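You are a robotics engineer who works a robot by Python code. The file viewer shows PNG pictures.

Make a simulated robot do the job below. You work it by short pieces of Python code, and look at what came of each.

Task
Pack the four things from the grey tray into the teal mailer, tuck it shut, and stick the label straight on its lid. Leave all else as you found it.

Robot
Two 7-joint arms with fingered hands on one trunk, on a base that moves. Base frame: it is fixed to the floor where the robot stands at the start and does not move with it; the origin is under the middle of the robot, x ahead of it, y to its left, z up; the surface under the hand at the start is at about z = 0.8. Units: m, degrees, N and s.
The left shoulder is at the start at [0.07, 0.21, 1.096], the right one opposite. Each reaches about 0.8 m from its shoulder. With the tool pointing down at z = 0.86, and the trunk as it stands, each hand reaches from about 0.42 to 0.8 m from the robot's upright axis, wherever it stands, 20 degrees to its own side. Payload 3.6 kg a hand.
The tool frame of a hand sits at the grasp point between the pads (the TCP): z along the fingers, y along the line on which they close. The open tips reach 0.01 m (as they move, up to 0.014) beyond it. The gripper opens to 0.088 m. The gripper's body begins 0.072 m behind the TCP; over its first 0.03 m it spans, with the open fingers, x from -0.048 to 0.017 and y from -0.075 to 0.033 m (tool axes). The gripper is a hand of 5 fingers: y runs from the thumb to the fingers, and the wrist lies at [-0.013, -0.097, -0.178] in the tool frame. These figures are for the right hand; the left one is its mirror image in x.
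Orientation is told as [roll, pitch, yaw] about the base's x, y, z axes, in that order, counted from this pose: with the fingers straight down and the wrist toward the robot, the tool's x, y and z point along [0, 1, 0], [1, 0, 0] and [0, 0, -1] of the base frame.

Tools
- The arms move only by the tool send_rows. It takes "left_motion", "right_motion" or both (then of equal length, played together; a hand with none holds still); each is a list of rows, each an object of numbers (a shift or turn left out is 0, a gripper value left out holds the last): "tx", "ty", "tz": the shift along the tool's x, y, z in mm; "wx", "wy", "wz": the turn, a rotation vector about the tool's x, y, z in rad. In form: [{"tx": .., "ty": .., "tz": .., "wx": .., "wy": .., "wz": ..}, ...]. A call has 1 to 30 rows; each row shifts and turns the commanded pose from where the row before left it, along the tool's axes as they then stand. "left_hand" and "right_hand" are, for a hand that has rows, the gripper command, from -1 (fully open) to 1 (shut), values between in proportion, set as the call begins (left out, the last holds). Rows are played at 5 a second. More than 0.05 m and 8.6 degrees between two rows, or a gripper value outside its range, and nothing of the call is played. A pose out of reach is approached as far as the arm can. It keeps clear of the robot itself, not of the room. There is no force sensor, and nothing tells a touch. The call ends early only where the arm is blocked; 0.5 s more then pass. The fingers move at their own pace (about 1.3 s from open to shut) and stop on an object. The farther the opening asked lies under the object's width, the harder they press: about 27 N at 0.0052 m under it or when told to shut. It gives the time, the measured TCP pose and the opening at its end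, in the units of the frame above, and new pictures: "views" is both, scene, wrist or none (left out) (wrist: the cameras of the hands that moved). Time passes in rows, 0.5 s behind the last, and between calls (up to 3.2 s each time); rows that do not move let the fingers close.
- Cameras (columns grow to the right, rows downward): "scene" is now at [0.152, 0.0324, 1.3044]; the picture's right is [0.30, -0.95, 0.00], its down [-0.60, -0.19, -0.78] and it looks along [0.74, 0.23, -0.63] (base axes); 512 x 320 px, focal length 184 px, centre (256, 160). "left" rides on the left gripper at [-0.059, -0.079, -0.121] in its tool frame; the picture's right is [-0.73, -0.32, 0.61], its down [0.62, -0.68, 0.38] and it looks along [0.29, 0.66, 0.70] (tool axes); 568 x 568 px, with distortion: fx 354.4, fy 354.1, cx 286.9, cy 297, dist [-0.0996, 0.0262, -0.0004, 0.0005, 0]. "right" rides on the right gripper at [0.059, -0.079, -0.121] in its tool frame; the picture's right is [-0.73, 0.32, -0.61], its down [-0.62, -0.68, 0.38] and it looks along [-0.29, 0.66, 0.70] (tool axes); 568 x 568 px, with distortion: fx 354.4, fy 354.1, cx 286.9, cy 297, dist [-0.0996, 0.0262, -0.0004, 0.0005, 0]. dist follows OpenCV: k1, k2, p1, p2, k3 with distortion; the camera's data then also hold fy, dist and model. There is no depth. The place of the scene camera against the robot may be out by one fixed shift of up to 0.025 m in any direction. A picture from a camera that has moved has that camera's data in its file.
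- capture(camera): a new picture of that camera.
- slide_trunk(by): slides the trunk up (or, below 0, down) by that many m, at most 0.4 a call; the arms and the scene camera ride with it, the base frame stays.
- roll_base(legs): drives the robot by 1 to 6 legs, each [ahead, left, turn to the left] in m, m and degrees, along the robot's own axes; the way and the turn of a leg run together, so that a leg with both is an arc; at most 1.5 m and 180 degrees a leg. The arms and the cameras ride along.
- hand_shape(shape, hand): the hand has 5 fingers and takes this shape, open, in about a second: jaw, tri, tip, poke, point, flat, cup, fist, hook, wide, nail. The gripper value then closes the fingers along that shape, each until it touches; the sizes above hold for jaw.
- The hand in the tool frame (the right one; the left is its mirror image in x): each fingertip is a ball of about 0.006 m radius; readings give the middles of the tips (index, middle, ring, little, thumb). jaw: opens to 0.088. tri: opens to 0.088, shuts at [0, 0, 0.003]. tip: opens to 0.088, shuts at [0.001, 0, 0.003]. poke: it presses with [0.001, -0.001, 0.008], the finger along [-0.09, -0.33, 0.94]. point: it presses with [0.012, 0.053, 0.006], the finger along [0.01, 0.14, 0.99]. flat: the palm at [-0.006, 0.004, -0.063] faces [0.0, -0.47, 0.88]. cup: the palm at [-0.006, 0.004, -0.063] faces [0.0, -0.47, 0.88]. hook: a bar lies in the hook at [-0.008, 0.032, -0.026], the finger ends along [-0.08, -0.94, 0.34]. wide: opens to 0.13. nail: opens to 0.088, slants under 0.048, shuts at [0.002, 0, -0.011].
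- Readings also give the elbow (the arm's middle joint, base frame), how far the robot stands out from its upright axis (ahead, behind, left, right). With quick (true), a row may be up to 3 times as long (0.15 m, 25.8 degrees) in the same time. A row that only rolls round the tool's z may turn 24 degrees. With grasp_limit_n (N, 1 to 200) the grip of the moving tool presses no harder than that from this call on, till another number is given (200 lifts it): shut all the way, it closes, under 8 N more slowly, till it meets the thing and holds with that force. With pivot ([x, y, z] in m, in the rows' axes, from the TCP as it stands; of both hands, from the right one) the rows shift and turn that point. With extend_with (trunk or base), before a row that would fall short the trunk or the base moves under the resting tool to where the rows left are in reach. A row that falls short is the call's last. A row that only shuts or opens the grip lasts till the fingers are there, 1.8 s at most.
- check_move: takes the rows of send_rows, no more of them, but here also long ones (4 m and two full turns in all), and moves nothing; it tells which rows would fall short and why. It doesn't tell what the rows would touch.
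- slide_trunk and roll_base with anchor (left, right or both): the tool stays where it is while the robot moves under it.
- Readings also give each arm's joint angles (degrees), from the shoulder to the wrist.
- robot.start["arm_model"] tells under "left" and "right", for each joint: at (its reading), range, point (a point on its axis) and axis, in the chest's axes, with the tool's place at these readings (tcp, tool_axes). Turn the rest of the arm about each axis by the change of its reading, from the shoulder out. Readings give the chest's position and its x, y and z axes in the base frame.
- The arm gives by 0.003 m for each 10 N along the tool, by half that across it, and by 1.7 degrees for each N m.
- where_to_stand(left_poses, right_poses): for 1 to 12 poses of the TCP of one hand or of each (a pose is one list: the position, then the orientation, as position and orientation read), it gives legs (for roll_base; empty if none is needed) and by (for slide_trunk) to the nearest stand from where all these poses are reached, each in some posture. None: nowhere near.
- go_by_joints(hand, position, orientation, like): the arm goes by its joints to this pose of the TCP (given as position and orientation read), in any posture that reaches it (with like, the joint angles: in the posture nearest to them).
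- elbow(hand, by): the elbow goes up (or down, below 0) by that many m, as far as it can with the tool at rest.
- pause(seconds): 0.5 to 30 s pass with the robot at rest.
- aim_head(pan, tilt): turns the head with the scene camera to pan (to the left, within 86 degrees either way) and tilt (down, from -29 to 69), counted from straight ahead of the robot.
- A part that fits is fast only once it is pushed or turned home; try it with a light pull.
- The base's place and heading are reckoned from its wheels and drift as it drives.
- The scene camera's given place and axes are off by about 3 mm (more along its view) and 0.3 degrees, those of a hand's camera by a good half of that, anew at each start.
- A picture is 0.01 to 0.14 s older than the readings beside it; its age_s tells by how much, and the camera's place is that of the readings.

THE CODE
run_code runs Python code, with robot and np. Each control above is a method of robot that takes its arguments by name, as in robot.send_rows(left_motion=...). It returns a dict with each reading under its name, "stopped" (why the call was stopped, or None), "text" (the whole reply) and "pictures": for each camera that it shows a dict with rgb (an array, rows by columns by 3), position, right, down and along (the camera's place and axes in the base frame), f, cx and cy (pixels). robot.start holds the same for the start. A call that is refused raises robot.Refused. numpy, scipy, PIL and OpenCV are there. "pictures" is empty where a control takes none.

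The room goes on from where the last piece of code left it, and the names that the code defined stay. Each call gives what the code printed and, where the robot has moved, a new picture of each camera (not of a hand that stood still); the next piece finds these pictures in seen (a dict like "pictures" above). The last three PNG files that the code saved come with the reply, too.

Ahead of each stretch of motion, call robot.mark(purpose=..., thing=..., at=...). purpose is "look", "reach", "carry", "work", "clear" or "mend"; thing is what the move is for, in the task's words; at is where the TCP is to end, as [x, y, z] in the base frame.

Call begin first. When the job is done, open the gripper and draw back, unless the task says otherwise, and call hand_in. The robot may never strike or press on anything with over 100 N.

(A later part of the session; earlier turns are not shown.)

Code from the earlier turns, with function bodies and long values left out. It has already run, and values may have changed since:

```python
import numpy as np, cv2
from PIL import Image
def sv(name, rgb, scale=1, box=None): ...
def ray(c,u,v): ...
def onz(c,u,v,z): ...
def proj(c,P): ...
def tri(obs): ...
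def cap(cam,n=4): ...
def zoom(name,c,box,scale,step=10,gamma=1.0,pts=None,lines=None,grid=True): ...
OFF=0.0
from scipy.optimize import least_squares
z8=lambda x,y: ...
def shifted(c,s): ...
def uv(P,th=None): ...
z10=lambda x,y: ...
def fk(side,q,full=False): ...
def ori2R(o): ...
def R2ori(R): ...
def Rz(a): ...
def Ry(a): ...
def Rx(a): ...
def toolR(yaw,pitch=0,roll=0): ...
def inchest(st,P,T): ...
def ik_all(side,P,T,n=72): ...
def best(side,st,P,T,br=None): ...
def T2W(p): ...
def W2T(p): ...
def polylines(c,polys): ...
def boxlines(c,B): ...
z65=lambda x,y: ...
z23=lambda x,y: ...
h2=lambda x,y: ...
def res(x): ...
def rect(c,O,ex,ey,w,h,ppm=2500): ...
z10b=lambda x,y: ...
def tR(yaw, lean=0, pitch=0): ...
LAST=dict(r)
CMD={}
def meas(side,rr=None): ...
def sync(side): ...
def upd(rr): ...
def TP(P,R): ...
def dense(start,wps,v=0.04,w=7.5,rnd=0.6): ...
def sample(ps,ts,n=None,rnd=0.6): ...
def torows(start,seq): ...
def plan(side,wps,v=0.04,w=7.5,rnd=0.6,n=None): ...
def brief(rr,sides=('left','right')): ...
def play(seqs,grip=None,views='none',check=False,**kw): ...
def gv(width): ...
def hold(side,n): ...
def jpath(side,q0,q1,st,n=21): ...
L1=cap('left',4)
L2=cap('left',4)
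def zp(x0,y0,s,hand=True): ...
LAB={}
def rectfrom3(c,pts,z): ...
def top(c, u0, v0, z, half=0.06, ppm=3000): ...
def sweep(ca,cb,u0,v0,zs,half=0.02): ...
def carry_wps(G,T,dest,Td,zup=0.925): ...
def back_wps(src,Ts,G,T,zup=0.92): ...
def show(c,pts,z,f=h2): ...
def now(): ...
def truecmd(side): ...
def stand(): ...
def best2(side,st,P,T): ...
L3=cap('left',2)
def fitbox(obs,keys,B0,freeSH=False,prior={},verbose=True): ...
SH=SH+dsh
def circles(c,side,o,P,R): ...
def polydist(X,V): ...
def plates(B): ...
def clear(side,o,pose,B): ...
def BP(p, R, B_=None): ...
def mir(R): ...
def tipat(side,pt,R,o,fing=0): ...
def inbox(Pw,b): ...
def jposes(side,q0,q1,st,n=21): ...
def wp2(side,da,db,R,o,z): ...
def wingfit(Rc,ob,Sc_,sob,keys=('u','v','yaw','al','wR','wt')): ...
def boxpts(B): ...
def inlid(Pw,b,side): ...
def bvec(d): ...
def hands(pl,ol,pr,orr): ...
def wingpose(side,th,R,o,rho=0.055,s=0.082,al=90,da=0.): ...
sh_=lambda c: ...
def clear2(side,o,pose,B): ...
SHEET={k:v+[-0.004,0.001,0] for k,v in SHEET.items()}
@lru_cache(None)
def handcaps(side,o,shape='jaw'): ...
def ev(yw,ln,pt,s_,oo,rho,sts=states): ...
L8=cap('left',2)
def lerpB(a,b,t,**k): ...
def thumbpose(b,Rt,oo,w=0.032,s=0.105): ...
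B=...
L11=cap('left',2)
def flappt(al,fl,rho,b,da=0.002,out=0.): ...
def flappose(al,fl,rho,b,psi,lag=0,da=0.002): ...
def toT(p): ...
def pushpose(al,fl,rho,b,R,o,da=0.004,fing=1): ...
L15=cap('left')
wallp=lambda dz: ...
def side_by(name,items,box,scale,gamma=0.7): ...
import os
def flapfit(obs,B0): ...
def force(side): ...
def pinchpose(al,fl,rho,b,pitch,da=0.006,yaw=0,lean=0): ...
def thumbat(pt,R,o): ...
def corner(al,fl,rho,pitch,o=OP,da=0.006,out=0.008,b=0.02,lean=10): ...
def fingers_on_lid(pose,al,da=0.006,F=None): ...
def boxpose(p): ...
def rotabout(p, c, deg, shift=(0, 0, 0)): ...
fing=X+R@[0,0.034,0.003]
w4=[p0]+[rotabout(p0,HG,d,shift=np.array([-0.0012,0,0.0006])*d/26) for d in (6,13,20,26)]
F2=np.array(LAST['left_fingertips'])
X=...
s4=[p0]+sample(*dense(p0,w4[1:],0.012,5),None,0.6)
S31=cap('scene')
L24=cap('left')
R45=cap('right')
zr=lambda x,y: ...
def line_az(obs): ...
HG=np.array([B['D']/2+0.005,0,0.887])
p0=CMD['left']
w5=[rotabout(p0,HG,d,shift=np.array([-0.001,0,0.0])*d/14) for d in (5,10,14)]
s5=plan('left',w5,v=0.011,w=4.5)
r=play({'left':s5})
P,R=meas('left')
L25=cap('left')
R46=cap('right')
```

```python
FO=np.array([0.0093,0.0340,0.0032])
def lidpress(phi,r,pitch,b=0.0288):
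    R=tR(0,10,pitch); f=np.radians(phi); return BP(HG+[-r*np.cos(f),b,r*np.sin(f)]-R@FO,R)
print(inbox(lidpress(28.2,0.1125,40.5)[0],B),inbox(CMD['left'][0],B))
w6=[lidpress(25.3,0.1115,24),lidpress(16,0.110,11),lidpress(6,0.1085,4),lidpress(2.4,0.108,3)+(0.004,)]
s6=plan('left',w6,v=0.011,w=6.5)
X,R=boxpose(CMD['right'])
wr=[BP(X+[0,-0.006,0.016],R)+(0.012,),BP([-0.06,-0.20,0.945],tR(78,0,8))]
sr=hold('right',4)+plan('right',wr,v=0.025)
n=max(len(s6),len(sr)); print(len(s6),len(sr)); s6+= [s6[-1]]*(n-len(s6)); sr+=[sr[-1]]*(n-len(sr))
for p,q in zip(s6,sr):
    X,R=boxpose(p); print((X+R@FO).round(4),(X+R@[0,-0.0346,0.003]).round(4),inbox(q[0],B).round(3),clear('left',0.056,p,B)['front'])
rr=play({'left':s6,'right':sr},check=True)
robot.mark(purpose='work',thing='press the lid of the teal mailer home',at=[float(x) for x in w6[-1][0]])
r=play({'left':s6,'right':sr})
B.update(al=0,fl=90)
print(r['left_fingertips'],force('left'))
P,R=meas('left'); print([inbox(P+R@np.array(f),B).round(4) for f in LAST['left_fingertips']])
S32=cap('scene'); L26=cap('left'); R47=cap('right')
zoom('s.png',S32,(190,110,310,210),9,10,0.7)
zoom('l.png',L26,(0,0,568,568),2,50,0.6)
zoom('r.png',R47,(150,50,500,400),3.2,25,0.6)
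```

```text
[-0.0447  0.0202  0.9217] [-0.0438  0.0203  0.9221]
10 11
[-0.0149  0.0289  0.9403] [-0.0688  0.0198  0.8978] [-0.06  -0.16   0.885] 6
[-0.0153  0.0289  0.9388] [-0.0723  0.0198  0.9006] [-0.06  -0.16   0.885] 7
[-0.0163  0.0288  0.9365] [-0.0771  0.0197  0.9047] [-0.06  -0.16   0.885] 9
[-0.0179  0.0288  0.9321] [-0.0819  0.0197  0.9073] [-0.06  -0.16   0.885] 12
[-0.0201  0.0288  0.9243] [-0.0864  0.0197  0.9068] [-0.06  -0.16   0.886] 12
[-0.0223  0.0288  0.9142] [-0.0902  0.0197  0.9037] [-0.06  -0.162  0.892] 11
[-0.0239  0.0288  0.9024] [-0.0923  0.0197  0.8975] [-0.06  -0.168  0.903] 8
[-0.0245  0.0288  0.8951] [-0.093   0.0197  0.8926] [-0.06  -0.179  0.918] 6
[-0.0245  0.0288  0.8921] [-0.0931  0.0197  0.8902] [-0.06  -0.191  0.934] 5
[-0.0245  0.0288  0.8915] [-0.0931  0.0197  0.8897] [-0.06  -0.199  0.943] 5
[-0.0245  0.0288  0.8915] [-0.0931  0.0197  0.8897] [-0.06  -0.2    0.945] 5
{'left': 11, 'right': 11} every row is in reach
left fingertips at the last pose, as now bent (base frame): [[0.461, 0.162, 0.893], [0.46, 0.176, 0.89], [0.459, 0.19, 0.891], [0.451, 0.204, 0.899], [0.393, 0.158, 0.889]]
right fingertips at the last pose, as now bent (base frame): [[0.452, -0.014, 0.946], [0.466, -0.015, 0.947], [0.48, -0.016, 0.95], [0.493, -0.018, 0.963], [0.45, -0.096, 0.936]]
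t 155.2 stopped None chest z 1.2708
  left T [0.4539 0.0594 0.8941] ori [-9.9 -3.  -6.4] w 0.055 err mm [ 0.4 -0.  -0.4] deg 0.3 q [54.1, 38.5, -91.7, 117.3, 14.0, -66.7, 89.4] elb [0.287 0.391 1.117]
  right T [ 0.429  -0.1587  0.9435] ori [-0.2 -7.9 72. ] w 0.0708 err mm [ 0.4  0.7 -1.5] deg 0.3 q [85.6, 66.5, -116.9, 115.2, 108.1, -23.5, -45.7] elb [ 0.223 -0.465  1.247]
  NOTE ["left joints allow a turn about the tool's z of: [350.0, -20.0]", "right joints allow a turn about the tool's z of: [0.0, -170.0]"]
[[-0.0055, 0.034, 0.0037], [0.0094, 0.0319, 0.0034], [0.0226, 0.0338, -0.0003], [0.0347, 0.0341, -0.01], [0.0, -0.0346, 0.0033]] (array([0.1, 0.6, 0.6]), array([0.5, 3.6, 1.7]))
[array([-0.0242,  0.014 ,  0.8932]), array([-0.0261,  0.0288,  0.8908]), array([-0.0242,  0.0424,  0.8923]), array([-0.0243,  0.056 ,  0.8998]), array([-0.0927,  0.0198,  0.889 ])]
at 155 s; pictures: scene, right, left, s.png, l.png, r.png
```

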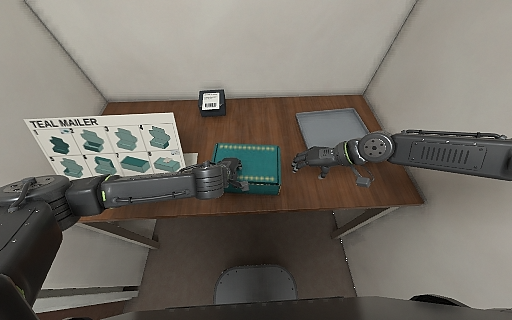

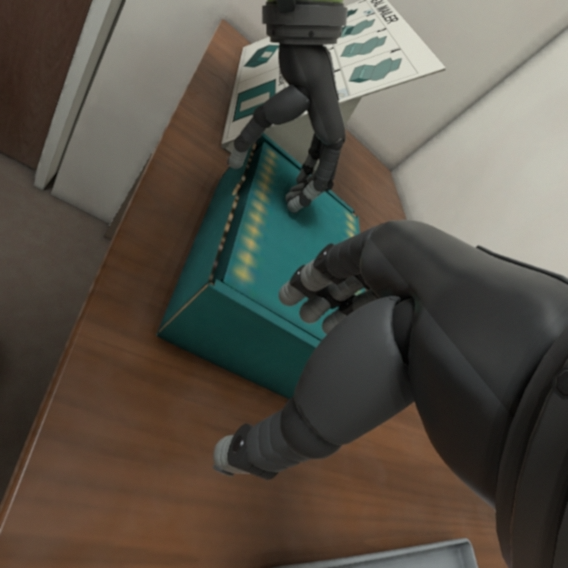

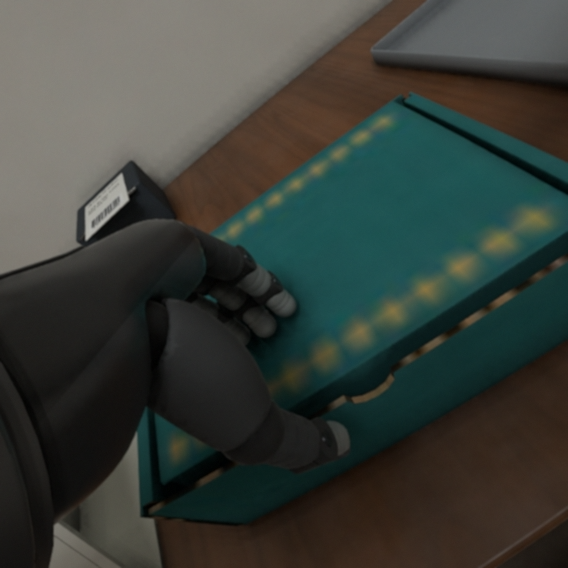

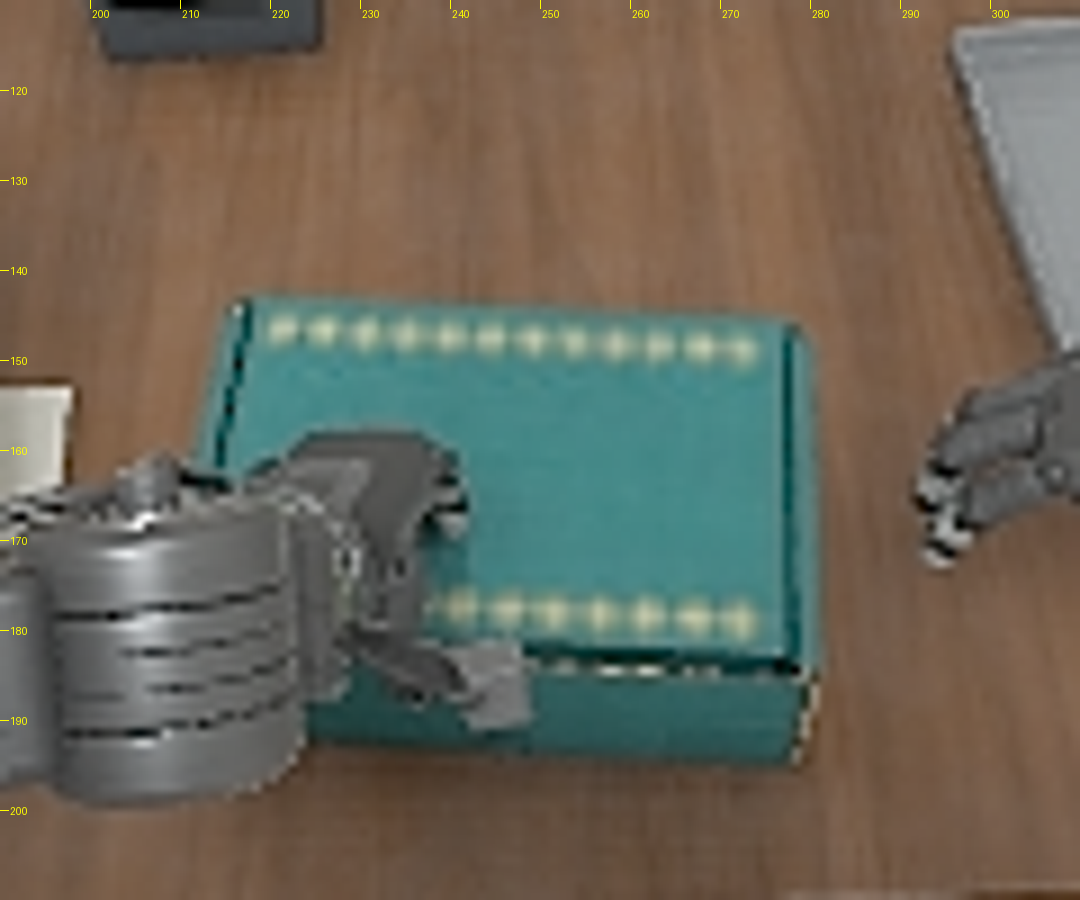

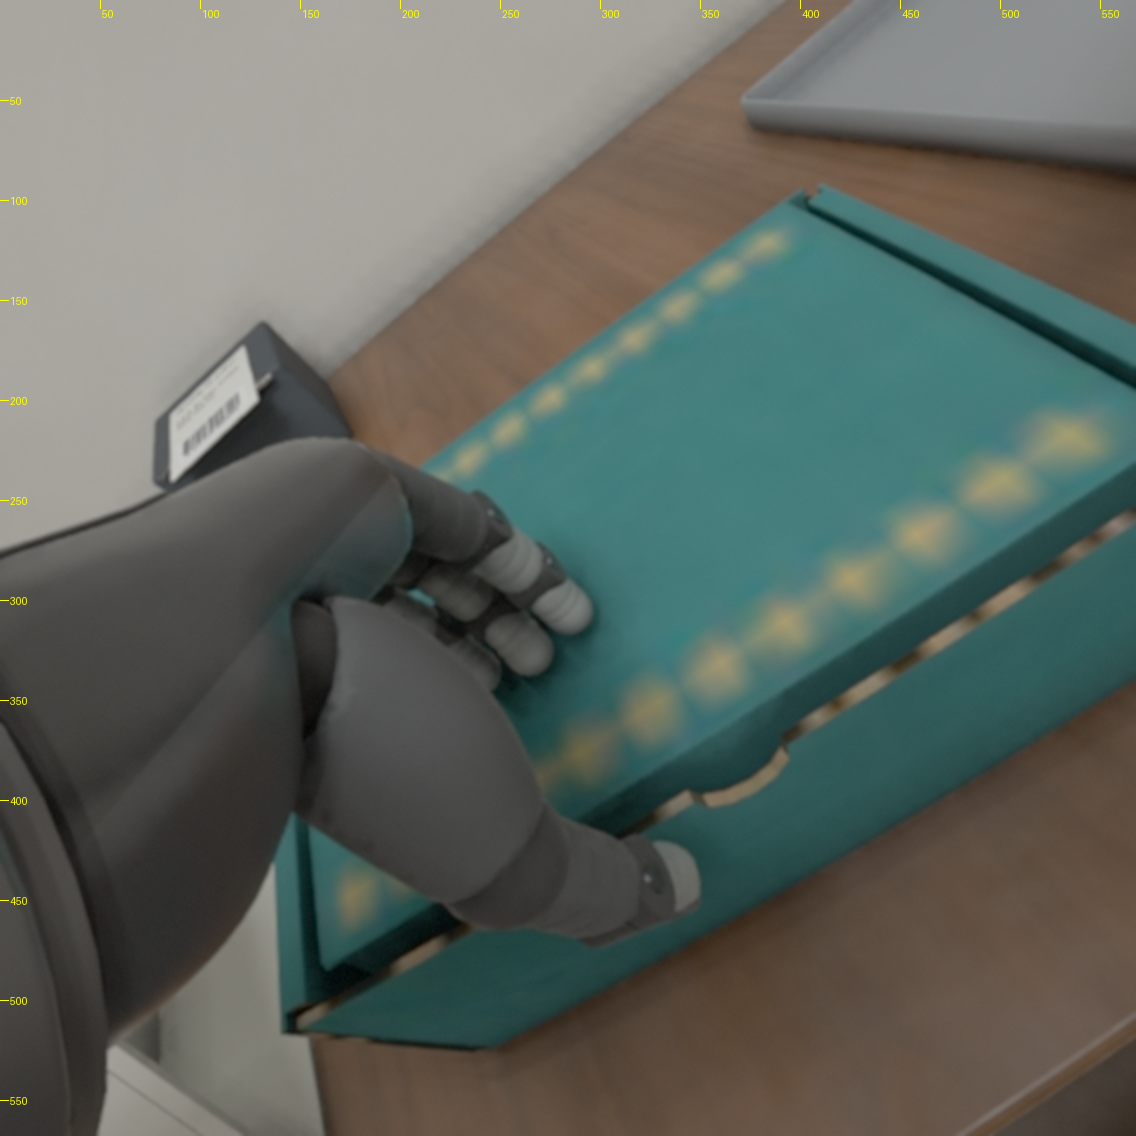

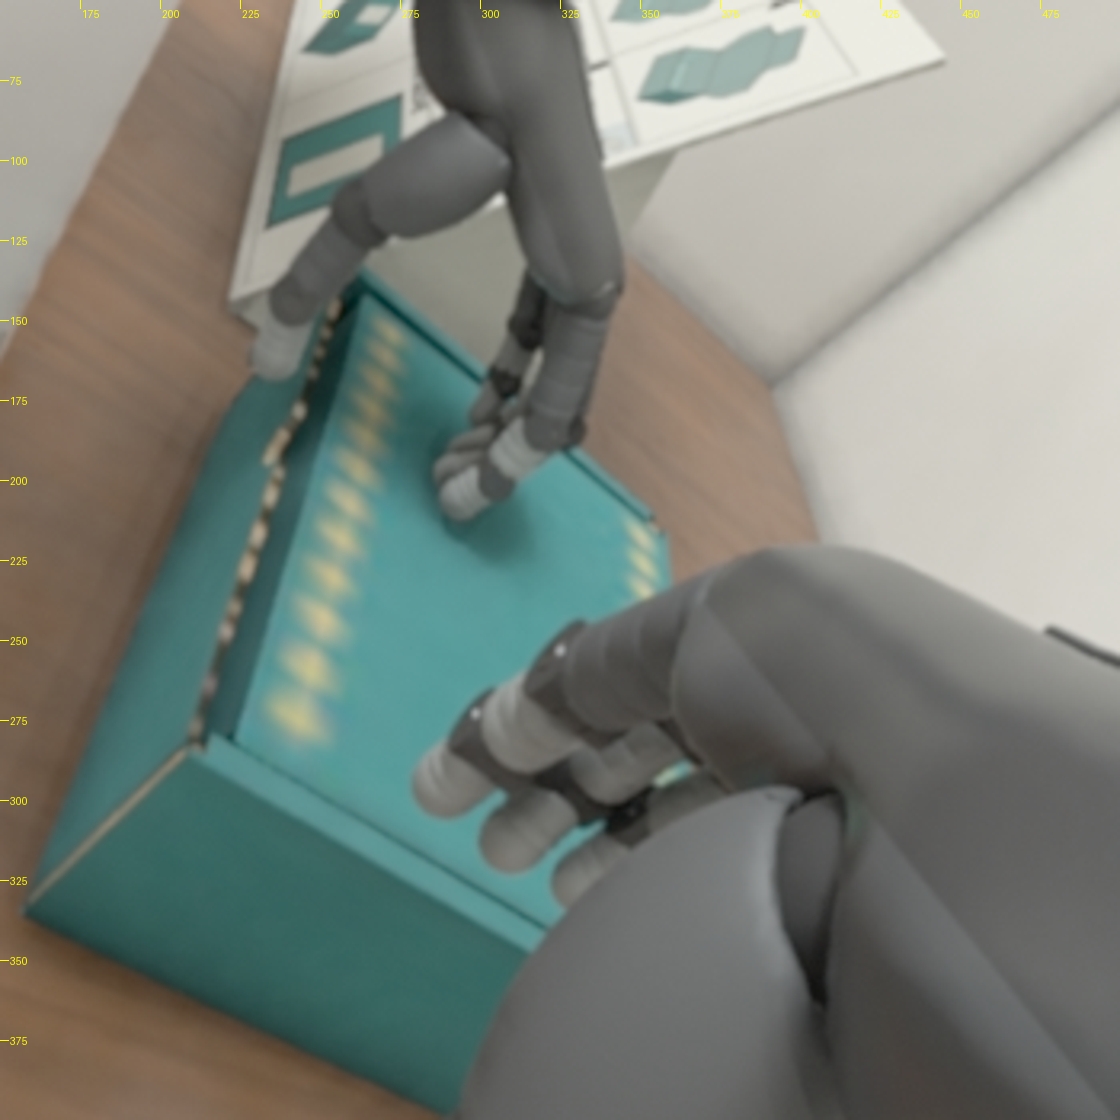

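```python
P,R=CMD['left']
r=play({'left':[(P+[0,0,-0.0015],R),(P+[0,0,-0.0035],R)]})
print(force('left'))
P,R=meas('left'); print([inbox(P+R@np.array(f),B).round(4) for f in LAST['left_fingertips']])
L27=cap('left')
side_by('a.png',[(L26,None),(L27,None)],(360,60,568,400),3,0.6)
```

```text
t 155.9 stopped None chest z 1.2709
  left T [0.452  0.0606 0.8912] ori [-9.7 -3.1 -6.3] w 0.0562 err mm [-1.4  1.2  0.2] deg 0.3 q [53.8, 38.4, -91.8, 117.0, 13.6, -66.6, 89.5] elb [0.285 0.392 1.115]
  NOTE ["left joints allow a turn about the tool's z of: [350.0, -20.0]"]
(array([-1.7,  1.7,  1.3]), array([-11.4,  10.5,   3.5]))
[array([-0.0262,  0.0151,  0.8903]), array([-0.0257,  0.0299,  0.8892]), array([-0.0262,  0.0435,  0.8895]), array([-0.0263,  0.0571,  0.897 ]), array([-0.0946,  0.0208,  0.8861])]
at 156 s; pictures: scene, _t.png, a.png
```

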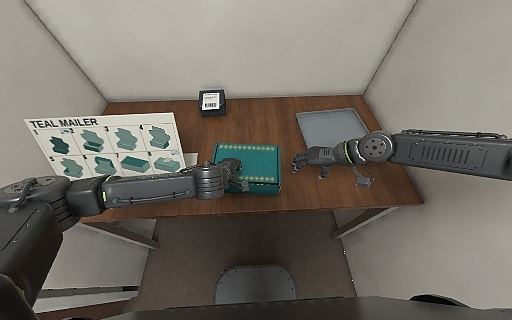

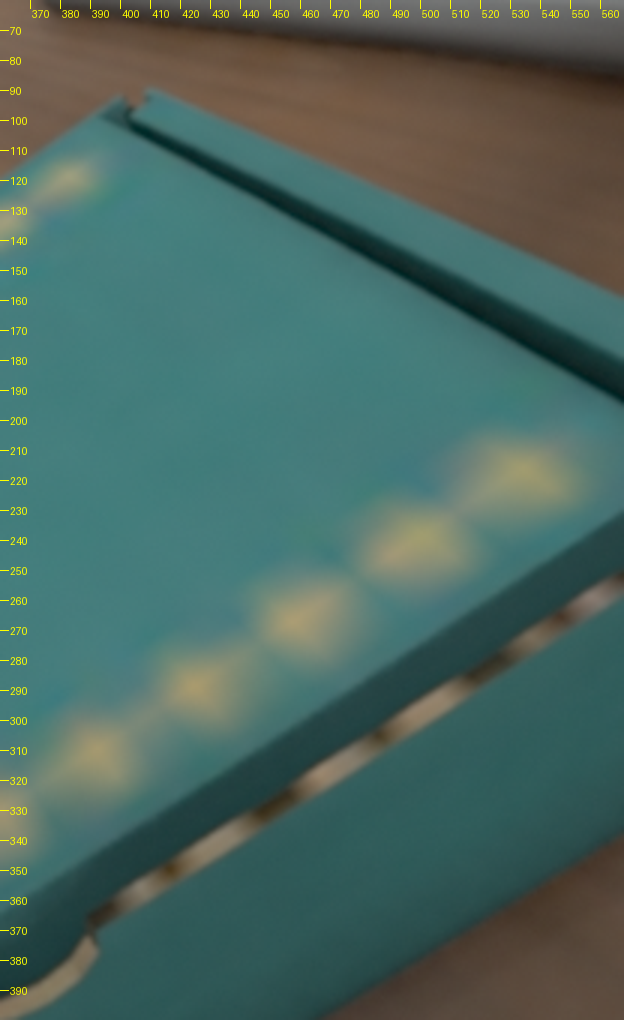

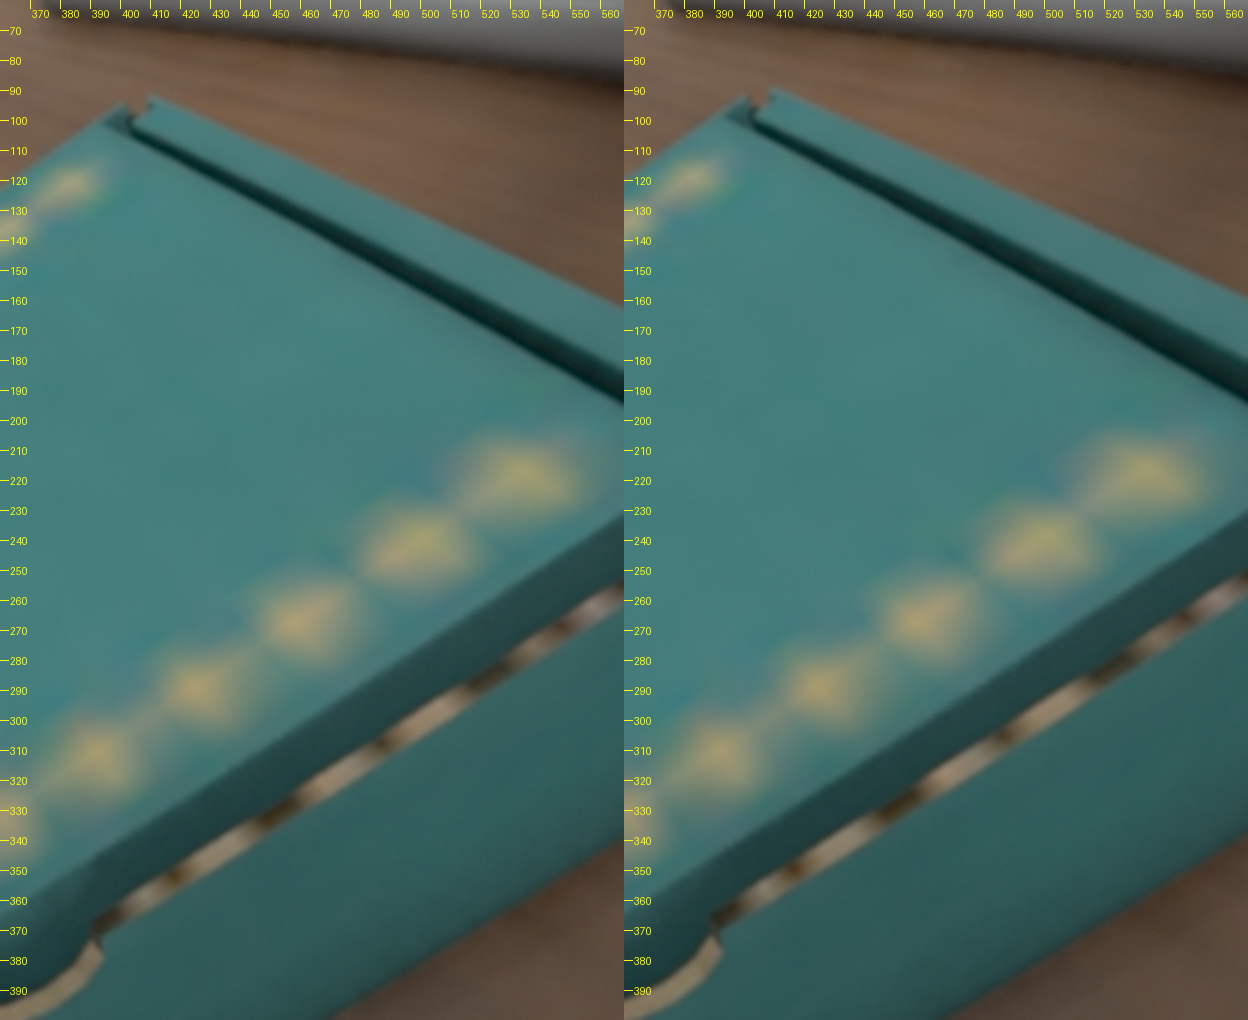

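```python
L27=cap('left',10); S33=cap('scene',10)
zoom('a.png',L27,(60,145,200,265),8,10,0.6)
zoom('b.png',S33,(185,78,240,125),18,5,0.7)
print(LAB)
ims=[]
for c in (L1,L2,L3,L8,L11,L15):
    q=proj(c,T2W([0.88,0.18,0.86]))[0]; x0=int(np.clip(q[0]-70,0,428)); y0=int(np.clip(q[1]-70,0,428))
    zoom('_t.png',c,(x0,y0,x0+140,y0+140),3.6,20,0.6); ims.append(np.array(Image.open('_t.png'))); print(W2T(c['position']).round(3))
Image.fromarray(np.concatenate([np.concatenate(ims[:3],1),np.concatenate(ims[3:],1)],0)).save('c.png'); os.remove('_t.png')
```

```text
{'lBL': array([0.9425, 0.225 , 0.8685]), 'lBR': array([0.9527, 0.1424, 0.8636]), 'lFR': array([0.8288, 0.1382, 0.8647]), 'lFL': array([0.8174, 0.2213, 0.8714]), 'dBL': array([0.972 , 0.2456, 0.8616]), 'dBR': array([0.9821, 0.1225, 0.859 ]), 'dFR': array([0.8648, 0.1202, 0.8637]), 'dFL': array([0.8574, 0.2407, 0.863 ]), 'dFRb': array([0.864 , 0.1203, 0.7921]), 'rodL': array([0.8516, 0.2315, 0.8624]), 'rodR': array([0.8528, 0.1288, 0.8674])}
[0.38  0.283 1.266]
[0.486 0.34  1.267]
[0.482 0.34  1.265]
[0.589 0.117 1.129]
[0.562 0.126 1.119]
[ 0.511 -0.007  1.238]
at 156 s; pictures: a.png, b.png, c.png
```

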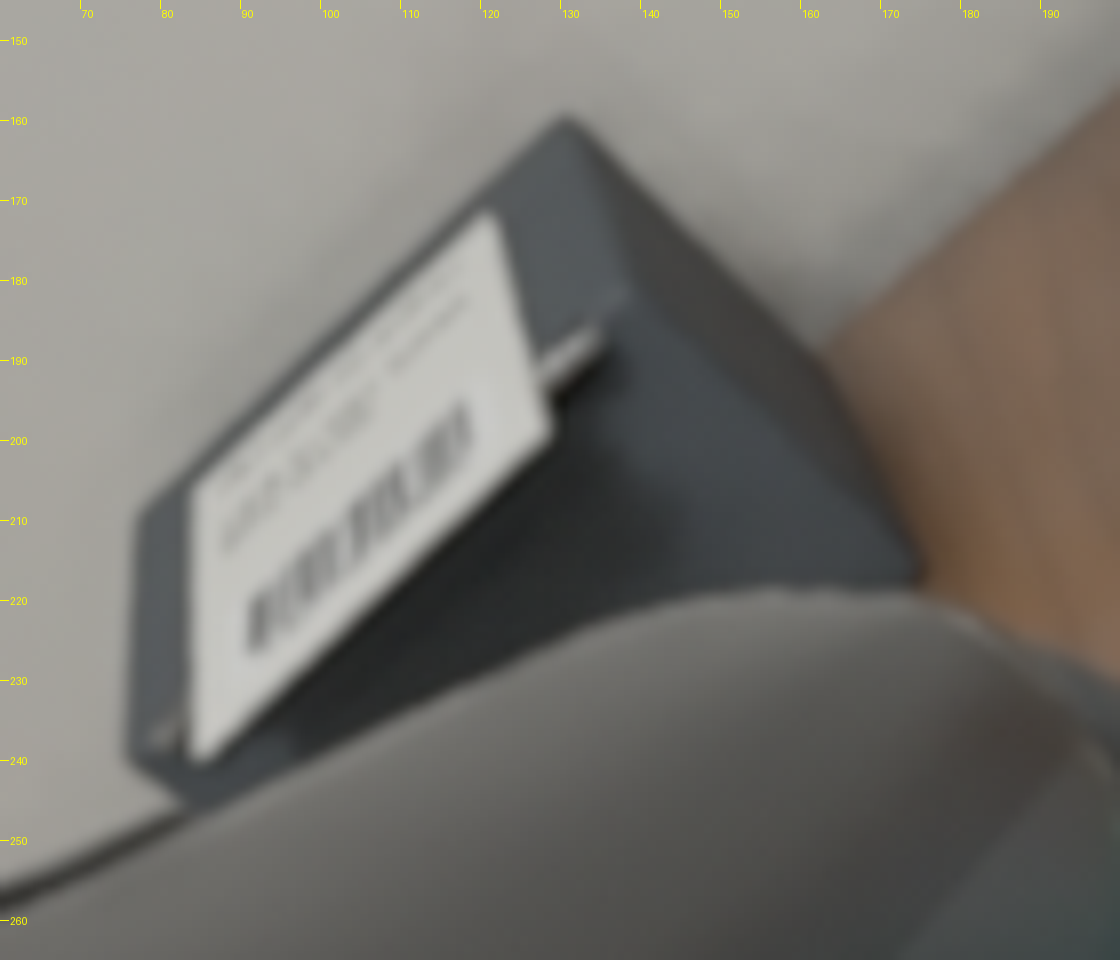

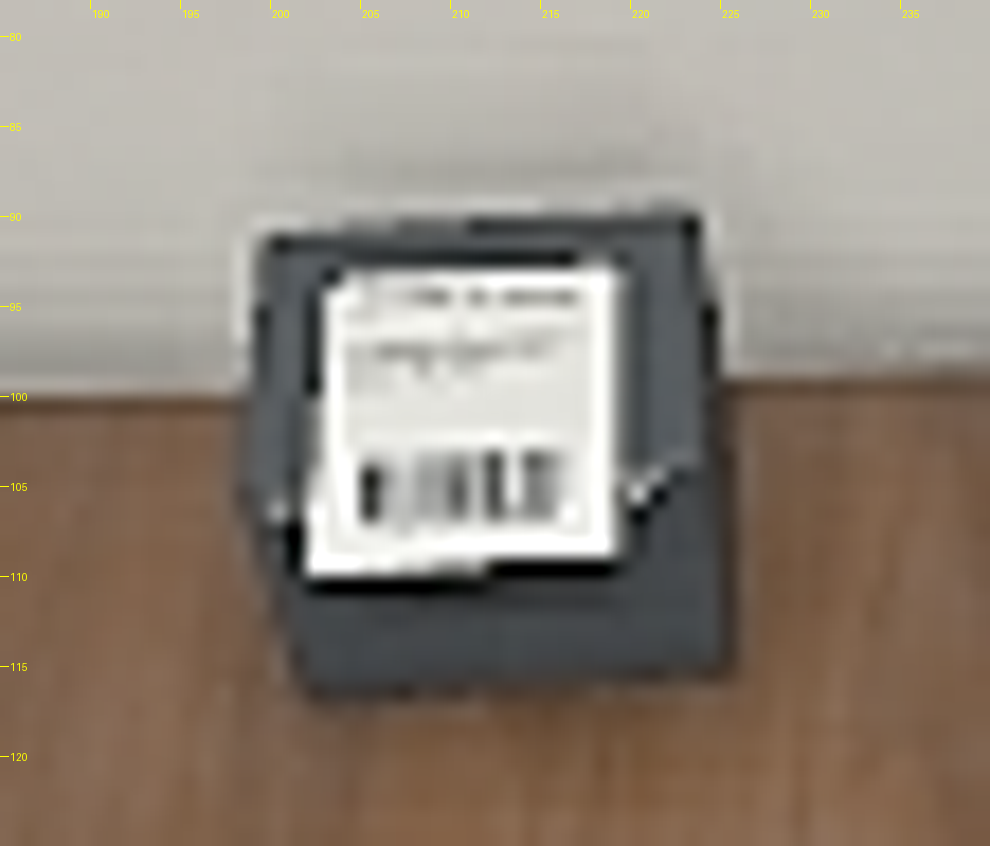

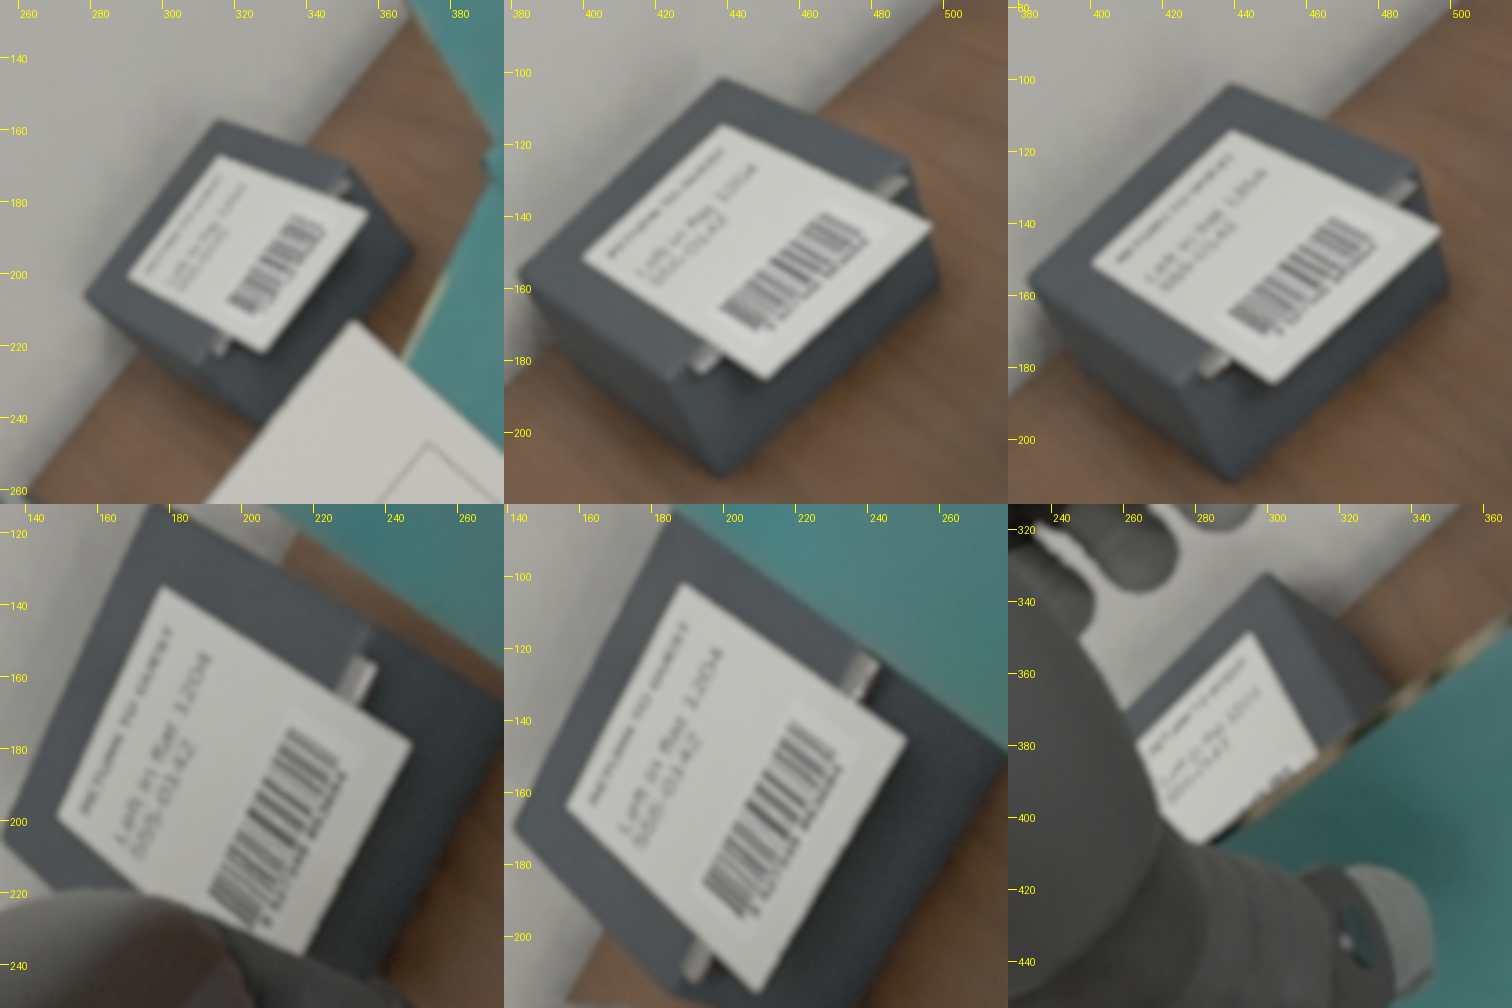

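```python
from scipy.ndimage import map_coordinates
def edgepts(c,A,Bq,cen,span=(0.15,0.85),n=14,w=4.0,ch=None,minc=25):
    g=np.asarray(c['rgb'],float); g=g.mean(2) if ch is None else g[...,ch]
    out=[]; A=np.array(A,float);Bq=np.array(Bq,float); d=(Bq-A)/np.linalg.norm(Bq-A); nn=np.array([-d[1],d[0]])
    if nn@(A-cen)<0: nn=-nn
    off=0.5 if 'dist' not in c else 0.
    for t in np.linspace(*span,n):
        p=A+(Bq-A)*t; ss=np.linspace(-w,w,41); X=p+ss[:,None]*nn-off
        v=map_coordinates(g,[X[:,1],X[:,0]],order=1); hi=v[:6].mean(); lo=v[-6:].mean()
        if hi-lo<minc: continue
        m=(hi+lo)/2; k=np.where((v[:-1]>=m)&(v[1:]<m))[0]
        if len(k)!=1: continue
        k=k[0]; out.append(p+nn*(ss[k]+(v[k]-m)/(v[k]-v[k+1])*(ss[1]-ss[0])))
    return out
def labcorners(x):  # u,v,z,yaw,pitch,roll,len,wid (table frame): BL,BR,FR,FL
    R=Rz(x[3])@Ry(x[4])@Rx(x[5]); return np.array([T2W(np.array(x[:3])+R@[a*x[6]/2,b*x[7]/2,0]) for a,b in((1,1),(1,-1),(-1,-1),(-1,1))])
def fitlab(obs,x0,fix={},verbose=True):
    free=[i for i in range(8) if i not in fix]
    def full(y):
        x=np.array(x0,float); x[free]=y
        for i,v in fix.items(): x[i]=v
        return x
    def res(y):
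        C=labcorners(full(y)); r=[]
        for c,E,wt in obs:
            for e,pts in E.items():
                Q=proj(c,np.linspace(C[e],C[(e+1)%4],12))
                for q in pts:
                    i=min(np.argmin(np.linalg.norm(Q-q,axis=1)),10); d=Q[i+1]-Q[i]; r.append(wt*(d[0]*(q[1]-Q[i][1])-d[1]*(q[0]-Q[i][0]))/np.linalg.norm(d))
        return np.array(r)
    o=least_squares(res,np.array(x0,float)[free],x_scale=np.array([.003,.003,.003,1,1,1,.003,.003])[free],loss='soft_l1')
    if verbose: print(full(o.x).round(4).tolist(),'rms',round(float(np.sqrt(np.mean(o.fun**2))),2))
    return full(o.x)
def E4(c,cs,spans={},**k):
    cs=np.array(cs,float); return {e:edgepts(c,cs[e],cs[(e+1)%4],cs.mean(0),spans.get(e,(0.15,0.85) if e in(0,2) else ((0.1,0.6) if e==1 else (0.4,0.9))),**k) for e in range(4) if spans.get(e,1) is not None}
def tile(c,k,pts):
    q=proj(c,T2W([0.88,0.18,0.86]))[0]; x0=int(np.clip(q[0]-70,0,428)); y0=int(np.clip(q[1]-70,0,428))
    return [(x0+(x-504*(k%3))/3.6-0.5,y0+(y-504*(k//3))/3.6-0.5) for x,y in pts]
oL2=(L2,E4(L2,tile(L2,1,[(582,257),(723,124),(933,227),(766,380)])),1)
oL1=(L1,E4(L1,tile(L1,0,[(127,277),(219,155),(369,213),(263,353)]),w=3),1)
oL8=(L8,E4(L8,tile(L8,3,[(57,816),(162,586),(413,744),(280,995)]),{2:(0.1,0.75),3:(0.72,0.95)}),1)
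oL11=(L11,E4(L11,tile(L11,4,[(566,806),(683,583),(907,741),(758,993)])),1)
z8=lambda x,y:(60+x/8-0.5,145+y/8-0.5)
oL27=(L27,E4(L27,[z8(190,485),z8(492,207),z8(555,432),z8(192,768)],w=2.5),1)
z18=lambda x,y:(185+x/18,78+y/18)
Sx=shifted(S33,SH); oS=(Sx,E4(Sx,[z18(325,280),z18(618,265),z18(620,557),z18(303,577)],w=1.6),1)
x0=[0.885,0.18,0.87,3,0,0,0.113,0.075]
for nm,ob in (('8,11,27',[oL8,oL11,oL27]),('+S',[oL8,oL11,oL27,oS]),('all',[oL1,oL2,oL8,oL11,oL27,oS]),('1,2,27',[oL1,oL2,oL27])):
    print(nm); xl=fitlab(ob,x0)
for nm,o in (('1',oL1),('2',oL2),('8',oL8),('11',oL11),('27',oL27),('S',oS)):
    print(nm,{e:len(v) for e,v in o[1].items()}); fitlab([o],x0,{2:0.872,4:0,5:0})
```

```text
8,11,27
[0.867, 0.1879, 0.8806, 3.1753, -1.3282, 0.3489, 0.1124, 0.0763] rms 0.33
+S
[0.8668, 0.1878, 0.8806, 3.2547, -1.3932, 0.3862, 0.1122, 0.0762] rms 0.53
all
[0.8673, 0.1877, 0.8807, 3.1892, -1.4408, 0.116, 0.1125, 0.0764] rms 0.85
1,2,27
[0.8696, 0.1876, 0.8805, 3.1135, -1.4566, 0.2563, 0.1137, 0.0771] rms 0.82
1 {0: 14, 1: 14, 2: 14, 3: 14}
[0.8795, 0.1826, 0.872, 2.7749, 0.0, 0.0, 0.12, 0.0788] rms 0.05
2 {0: 14, 1: 14, 2: 14, 3: 14}
[0.8795, 0.1846, 0.872, 3.0836, 0.0, 0.0, 0.1193, 0.0788] rms 0.05
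8 {0: 14, 1: 14, 2: 14, 3: 14}
[0.8773, 0.1909, 0.872, 3.0515, 0.0, 0.0, 0.1195, 0.0793] rms 0.06
11 {0: 14, 1: 14, 2: 14, 3: 14}
[0.8778, 0.1898, 0.872, 3.0847, 0.0, 0.0, 0.1198, 0.079] rms 0.07
27 {0: 14, 1: 14, 2: 14, 3: 14}
[0.8985, 0.1987, 0.872, 3.3179, 0.0, 0.0, 0.1293, 0.0827] rms 0.06
S {0: 14, 1: 14, 2: 14, 3: 14}
[0.8693, 0.1887, 0.872, 3.8369, 0.0, 0.0, 0.1166, 0.0759] rms 0.13
at 156 s; pictures: none, as the robot has not moved
```

```python
print(SHEET)
XL=fitlab([oL8,oL11,oL27,oS],x0,{4:0,5:0})
# rod ends and block corners
def tr(obs): X,e=tri([(c,*p) for c,p in obs]); return W2T(X).round(4),np.round(e,4)
print('rodR',tr([(L8,tile(L8,3,[(367,662)])[0]),(L11,tile(L11,4,[(868,658)])[0]),(L27,z8(598,335))]))
print('rodL',tr([(L11,tile(L11,4,[(692,975)])[0]),(L27,z8(160,742))]))
print('dFR',tr([(L8,tile(L8,3,[(368,622)])[0]),(L27,z8(632,292))]))
print('dBR',tr([(L15,tile(L15,5,[(1267,571)])[0]),(L27,z8(567,113))]))
print('dFRb',W2T(onz(L27,*z8(925,568),0.8035)))
print(LAST['left_joint angles'],LAST['right_joint angles'])
```

```text
{'TR': array([0.584 , 0.2357, 1.0649]), 'BR': array([0.4306, 0.234 , 0.8086]), 'BL': array([0.4225, 0.6503, 0.8086])}
[0.867, 0.188, 0.8807, 3.4459, 0.0, 0.0, 0.1157, 0.0765] rms 0.6
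rodR (array([0.8437, 0.1373, 0.8764]), array([0.0001, 0.0006, 0.0006]))
rodL (array([0.835 , 0.2357, 0.8781]), array([0.001, 0.001]))
dFR (array([0.8505, 0.1294, 0.8759]), array([0.0008, 0.0008]))
dBR (array([0.9483, 0.1331, 0.8798]), array([0.0006, 0.0006]))
dFRb [0.8571 0.1308 0.8035]
[53.8, 38.4, -91.8, 117.0, 13.6, -66.6, 89.5] [85.6, 66.5, -116.9, 115.2, 108.2, -23.6, -45.8]
at 156 s; pictures: none, as the robot has not moved
```

```python
RB0=np.array([[0,0,1.],[-1,0,0],[0,-1,0]])   # x=-v, y=-Z, z=+u : palm up, thumb on top
def RS(yaw,tilt=0): return Rz(yaw)@Ry(tilt)@RB0
SHP=[np.array(x) for x in (SHEET['TR'],SHEET['BR'],SHEET['BL'],SHEET['BL']+SHEET['TR']-SHEET['BR'])]
def armopts(side,st,P,T):
    q,el,m=ik_all(side,*inchest(st,P,T))
    if len(q)==0: return None
    elw=el@Rz(st[2]).T+[st[0],st[1],st[3]]; sg=1 if side=='left' else -1
    wr=P+T@[0.013*sg,-0.097,-0.178]; sh=Rz(st[2])@[0.0688,sg*0.2095,0]+[st[0],st[1],st[3]]
    t=np.linspace(0,1,8)[:,None]
    cl=np.array([min(polydist(e+(wr-e)*t,SHP).min(),polydist(sh+(e-sh)*t,SHP).min())-0.05 for e in elw])
    ok=(elw[:,1]>-0.545)&(elw[:,2]>0.95)&(np.abs(el[:,1])>0.13)&(q[:,1]<100)
    out=[]
    for br in (q[:,5]<0,q[:,5]>=0):
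        k=ok&br
        if k.any():
            i=np.argmax(np.where(k,np.minimum(m,cl*600),-999)); out.append((q[i].round(0).astype(int).tolist(),elw[i].round(2).tolist(),round(m[i]),round(cl[i]*1000)))
    return out
PG=np.array([0.821,0.185,0.880])
for side,yaws in (('left',(3,20,35)),('right',(15,30,45,60))):
    for st in ((0.12,-0.03,0,1.2),(0.17,-0.03,0,1.27),(0.17,0.015,0,1.2),(0.17,0.015,15,1.2),(0.15,0.08,15,1.2)):
        for yw in yaws:
            o=armopts(side,st,PG,RS(yw))
            if o: print(side,st,yw,o)
```

```text
left (0.12, -0.03, 0, 1.2) 3 [([29, -17, 20, 76, -12, -48, 165], [0.36, 0.1, 0.95], 6, 45), ([93, 21, -145, 76, -162, 35, 127], [0.48, 0.28, 1.19], 2, -23)]
left (0.12, -0.03, 0, 1.2) 20 [([32, 1, -15, 70, -23, -57, -139], [0.37, 0.18, 0.95], 24, 39), ([30, -7, -3, 70, 150, 53, 31], [0.37, 0.14, 0.95], 14, 60)]
left (0.12, -0.03, 0, 1.2) 35 [([38, -5, -15, 58, -38, -63, -121], [0.4, 0.15, 0.98], 18, 68), ([38, -5, -15, 58, 142, 63, 59], [0.4, 0.15, 0.98], 18, 68)]
left (0.17, -0.03, 0, 1.27) 3 [([18, -17, 19, 78, -7, -40, 162], [0.36, 0.1, 1.0], 6, 44)]
left (0.17, -0.03, 0, 1.27) 20 [([21, 2, -16, 73, -29, -51, -133], [0.37, 0.18, 0.99], 25, 41), ([19, -7, -3, 73, 146, 46, 36], [0.37, 0.14, 0.99], 16, 61)]
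left (0.17, -0.03, 0, 1.27) 35 [([28, -1, -21, 62, -39, -61, -113], [0.41, 0.16, 1.01], 20, 62), ([28, -1, -21, 62, 141, 61, 67], [0.41, 0.16, 1.01], 20, 62)]
left (0.17, 0.015, 0, 1.2) 3 [([95, 21, -143, 89, 18, -48, -51], [0.53, 0.32, 1.2], 4, -34), ([95, 21, -143, 89, -162, 48, 129], [0.53, 0.32, 1.2], 2, -34)]
left (0.17, 0.015, 0, 1.2) 20 [([95, 9, -146, 83, 37, -56, -46], [0.55, 0.26, 1.2], 1, 9), ([95, 9, -146, 83, -143, 56, 134], [0.55, 0.26, 1.2], 1, 9)]
left (0.17, 0.015, 0, 1.2) 35 [([90, 6, -138, 72, 49, -66, -50], [0.55, 0.24, 1.18], 9, 21), ([90, 6, -138, 72, -131, 66, 130], [0.55, 0.24, 1.18], 9, 21)]
left (0.17, 0.015, 15, 1.2) 3 [([31, -4, -32, 72, -8, -51, -154], [0.36, 0.24, 0.95], 18, -13), ([92, -2, -144, 72, -154, 37, 125], [0.49, 0.29, 1.19], 3, -30)]
left (0.17, 0.015, 15, 1.2) 20 [([35, -10, -36, 63, -26, -59, -129], [0.38, 0.22, 0.97], 13, 17), ([35, -10, -36, 63, 154, 59, 51], [0.38, 0.22, 0.97], 10, 17)]
left (0.17, 0.015, 15, 1.2) 35 [([51, -10, -63, 47, -12, -71, -98], [0.44, 0.22, 1.02], 10, 18), ([74, -9, -115, 47, -146, 66, 107], [0.48, 0.23, 1.11], 14, 15)]
left (0.15, 0.08, 15, 1.2) 3 [([38, -11, -40, 59, -13, -50, -142], [0.38, 0.28, 0.98], 12, -27), ([87, -10, -138, 59, -145, 38, 113], [0.47, 0.31, 1.16], 9, -36)]
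right (0.17, 0.015, 0, 1.2) 30 [([62, -8, -89, 51, 20, -36, -122], [0.5, -0.13, 1.06], 15, 119), ([74, -10, -114, 51, -151, 31, 80], [0.52, -0.12, 1.11], 13, 119)]
right (0.17, 0.015, 0, 1.2) 45 [([64, -3, -90, 51, 45, -24, -151], [0.51, -0.15, 1.06], 20, 163), ([64, -3, -90, 51, -135, 24, 29], [0.51, -0.15, 1.06], 20, 163)]
right (0.17, 0.015, 0, 1.2) 60 [([65, -3, -90, 41, 99, -23, 148], [0.52, -0.15, 1.07], 20, 206), ([65, -3, -90, 41, -81, 23, -32], [0.52, -0.15, 1.07], 20, 206)]
right (0.17, 0.015, 15, 1.2) 15 [([80, 4, -120, 68, 27, -54, -74], [0.58, -0.09, 1.13], 27, 79), ([85, 1, -129, 68, -149, 51, 112], [0.58, -0.07, 1.15], 15, 79)]
right (0.17, 0.015, 15, 1.2) 30 [([75, 14, -110, 74, 18, -43, -90], [0.58, -0.14, 1.11], 37, 119), ([90, 5, -137, 74, -159, 37, 117], [0.59, -0.1, 1.18], 5, 119)]
right (0.17, 0.015, 15, 1.2) 45 [([64, 21, -91, 74, 26, -31, -125], [0.57, -0.18, 1.07], 44, 163), ([55, 21, -76, 74, -153, 35, 40], [0.55, -0.19, 1.03], 11, 163)]
right (0.17, 0.015, 15, 1.2) 60 [([80, 20, -119, 69, 47, -6, -131], [0.59, -0.17, 1.13], 28, 206), ([66, 24, -92, 69, -115, 18, 10], [0.57, -0.19, 1.08], 47, 206)]
right (0.15, 0.08, 15, 1.2) 15 [([79, 16, -116, 76, 21, -53, -77], [0.57, -0.09, 1.13], 28, 79), ([89, 9, -134, 76, -154, 48, 118], [0.57, -0.05, 1.17], 10, 79)]
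right (0.15, 0.08, 15, 1.2) 30 [([71, 26, -103, 80, 16, -40, -97], [0.56, -0.14, 1.1], 41, 119), ([71, 26, -103, 80, -164, 40, 83], [0.56, -0.14, 1.1], 0, 119)]
right (0.15, 0.08, 15, 1.2) 45 [([70, 30, -100, 78, 28, -23, -121], [0.56, -0.16, 1.1], 47, 163), ([49, 28, -66, 78, -145, 34, 25], [0.52, -0.17, 1.02], 19, 163)]
right (0.15, 0.08, 15, 1.2) 60 [([33, 11, -22, 71, 50, -53, 143], [0.47, -0.11, 0.96], 28, 206), ([64, 32, -89, 71, -97, 18, -11], [0.55, -0.17, 1.08], 55, 206)]
at 156 s; pictures: none, as the robot has not moved
```

```python
PP=np.array([0.468,0.02,0.92])
for rel in (35,50):
    print('rel',rel)
    for st in ((0.16,0.015,0,1.27),(0.16,0.08,0,1.27),(0.16,0.08,0,1.2),(0.15,0.05,10,1.27),(0.15,0.08,15,1.27),(0.13,0.08,15,1.22),(0.11,0.08,20,1.22),(0.10,0.1,15,1.18)):
        print('  pick',st,armopts('right',st,PG,RS(rel+3))[:1] if armopts('right',st,PG,RS(rel+3)) else None)
    for st in ((0.0,0.015,0,1.27),(-0.05,0.08,0,1.27),(0.0,0.08,0,1.27),(0.0,0.08,15,1.27),(-0.05,0.05,10,1.27),(0.05,0.1,0,1.27),(0.10,0.1,15,1.22),(0.0,0.08,0,1.2),(-0.08,0.05,10,1.22)):
        o=armopts('right',st,PP,Rz(-6)@Ry(15)@RS(rel)); print('  place',st,o[:1] if o else None)
```

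```text
rel 35
  pick (0.16, 0.015, 0, 1.27) None
  pick (0.16, 0.08, 0, 1.27) [([56, 0, -88, 46, 31, -18, -142], [0.48, -0.1, 1.1], 23, 143)]
  pick (0.16, 0.08, 0, 1.2) [([62, 7, -88, 62, 32, -29, -137], [0.5, -0.14, 1.06], 30, 143)]
  pick (0.15, 0.05, 10, 1.27) [([57, 10, -90, 53, 19, -22, -122], [0.51, -0.12, 1.1], 33, 143)]
  pick (0.15, 0.08, 15, 1.27) [([55, 24, -88, 66, 13, -25, -116], [0.53, -0.14, 1.1], 47, 143)]
  pick (0.13, 0.08, 15, 1.22) [([64, 26, -93, 70, 23, -27, -119], [0.53, -0.14, 1.09], 49, 143)]
  pick (0.11, 0.08, 20, 1.22) [([65, 32, -95, 70, 23, -25, -115], [0.53, -0.14, 1.1], 52, 143)]
  pick (0.1, 0.1, 15, 1.18) [([73, 28, -99, 70, 35, -24, -123], [0.51, -0.13, 1.09], 48, 143)]
  place (0.0, 0.015, 0, 1.27) [([75, 29, -117, 115, 16, -51, -84], [0.34, -0.32, 1.18], 29, 309)]
  place (-0.05, 0.08, 0, 1.27) [([71, 40, -109, 110, 23, -40, -102], [0.25, -0.31, 1.18], 34, 309)]
  place (0.0, 0.08, 0, 1.27) [([75, 41, -117, 120, 13, -45, -89], [0.3, -0.31, 1.19], 24, 309)]
  place (0.0, 0.08, 15, 1.27) [([80, 58, -129, 129, 1, -49, -74], [0.36, -0.3, 1.22], 15, 309)]
  place (-0.05, 0.05, 10, 1.27) [([72, 48, -113, 116, 16, -45, -90], [0.3, -0.31, 1.19], 28, 309)]
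  place (0.05, 0.1, 0, 1.27) [([79, 44, -128, 129, 3, -50, -79], [0.35, -0.31, 1.2], 15, 309)]
  place (0.1, 0.1, 15, 1.22) None
  place (0.0, 0.08, 0, 1.2) [([96, 39, -129, 128, 21, -45, -80], [0.32, -0.31, 1.21], 16, 309)]
  place (-0.08, 0.05, 10, 1.22) [([87, 47, -119, 117, 27, -42, -91], [0.28, -0.31, 1.19], 27, 309)]
rel 50
  pick (0.16, 0.015, 0, 1.27) None
  pick (0.16, 0.08, 0, 1.27) [([58, 0, -88, 36, 105, -16, 137], [0.49, -0.1, 1.11], 23, 185)]
  pick (0.16, 0.08, 0, 1.2) [([82, 3, -126, 56, 133, -3, 151], [0.53, -0.12, 1.14], 21, 187)]
  pick (0.15, 0.05, 10, 1.27) [([70, 8, -121, 47, -133, -1, 51], [0.54, -0.12, 1.15], 26, 187)]
  pick (0.15, 0.08, 15, 1.27) [([68, 24, -111, 61, 17, -4, -110], [0.55, -0.13, 1.15], 36, 187)]
  pick (0.13, 0.08, 15, 1.22) [([77, 25, -117, 65, 47, -4, -132], [0.55, -0.14, 1.14], 30, 187)]
  pick (0.11, 0.08, 20, 1.22) [([32, 7, -8, 64, 41, -51, 141], [0.43, -0.06, 0.98], 30, 182)]
  pick (0.1, 0.1, 15, 1.18) [([38, 7, -13, 63, 43, -54, 143], [0.43, -0.06, 0.96], 27, 182)]
  place (0.0, 0.015, 0, 1.27) [([73, 36, -114, 113, 19, -33, -103], [0.32, -0.35, 1.18], 31, 329)]
  place (-0.05, 0.08, 0, 1.27) [([68, 45, -104, 105, 44, -24, -135], [0.23, -0.33, 1.17], 37, 329)]
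  place (0.0, 0.08, 0, 1.27) [([71, 48, -113, 115, 24, -26, -114], [0.28, -0.34, 1.19], 29, 329)]
  place (0.0, 0.08, 15, 1.27) [([77, 66, -125, 125, 0, -28, -89], [0.33, -0.33, 1.22], 19, 329)]
  place (-0.05, 0.05, 10, 1.27) [([74, 52, -115, 112, 21, -25, -105], [0.29, -0.34, 1.2], 32, 329)]
  place (0.05, 0.1, 0, 1.27) [([77, 52, -124, 125, 6, -28, -97], [0.32, -0.34, 1.21], 19, 329)]
  place (0.1, 0.1, 15, 1.22) None
  place (0.0, 0.08, 0, 1.2) [([89, 49, -121, 124, 32, -28, -110], [0.29, -0.35, 1.18], 20, 329)]
  place (-0.08, 0.05, 10, 1.22) [([77, 55, -108, 112, 43, -27, -125], [0.26, -0.34, 1.17], 32, 329)]
at 156 s; pictures: none, as the robot has not moved
```

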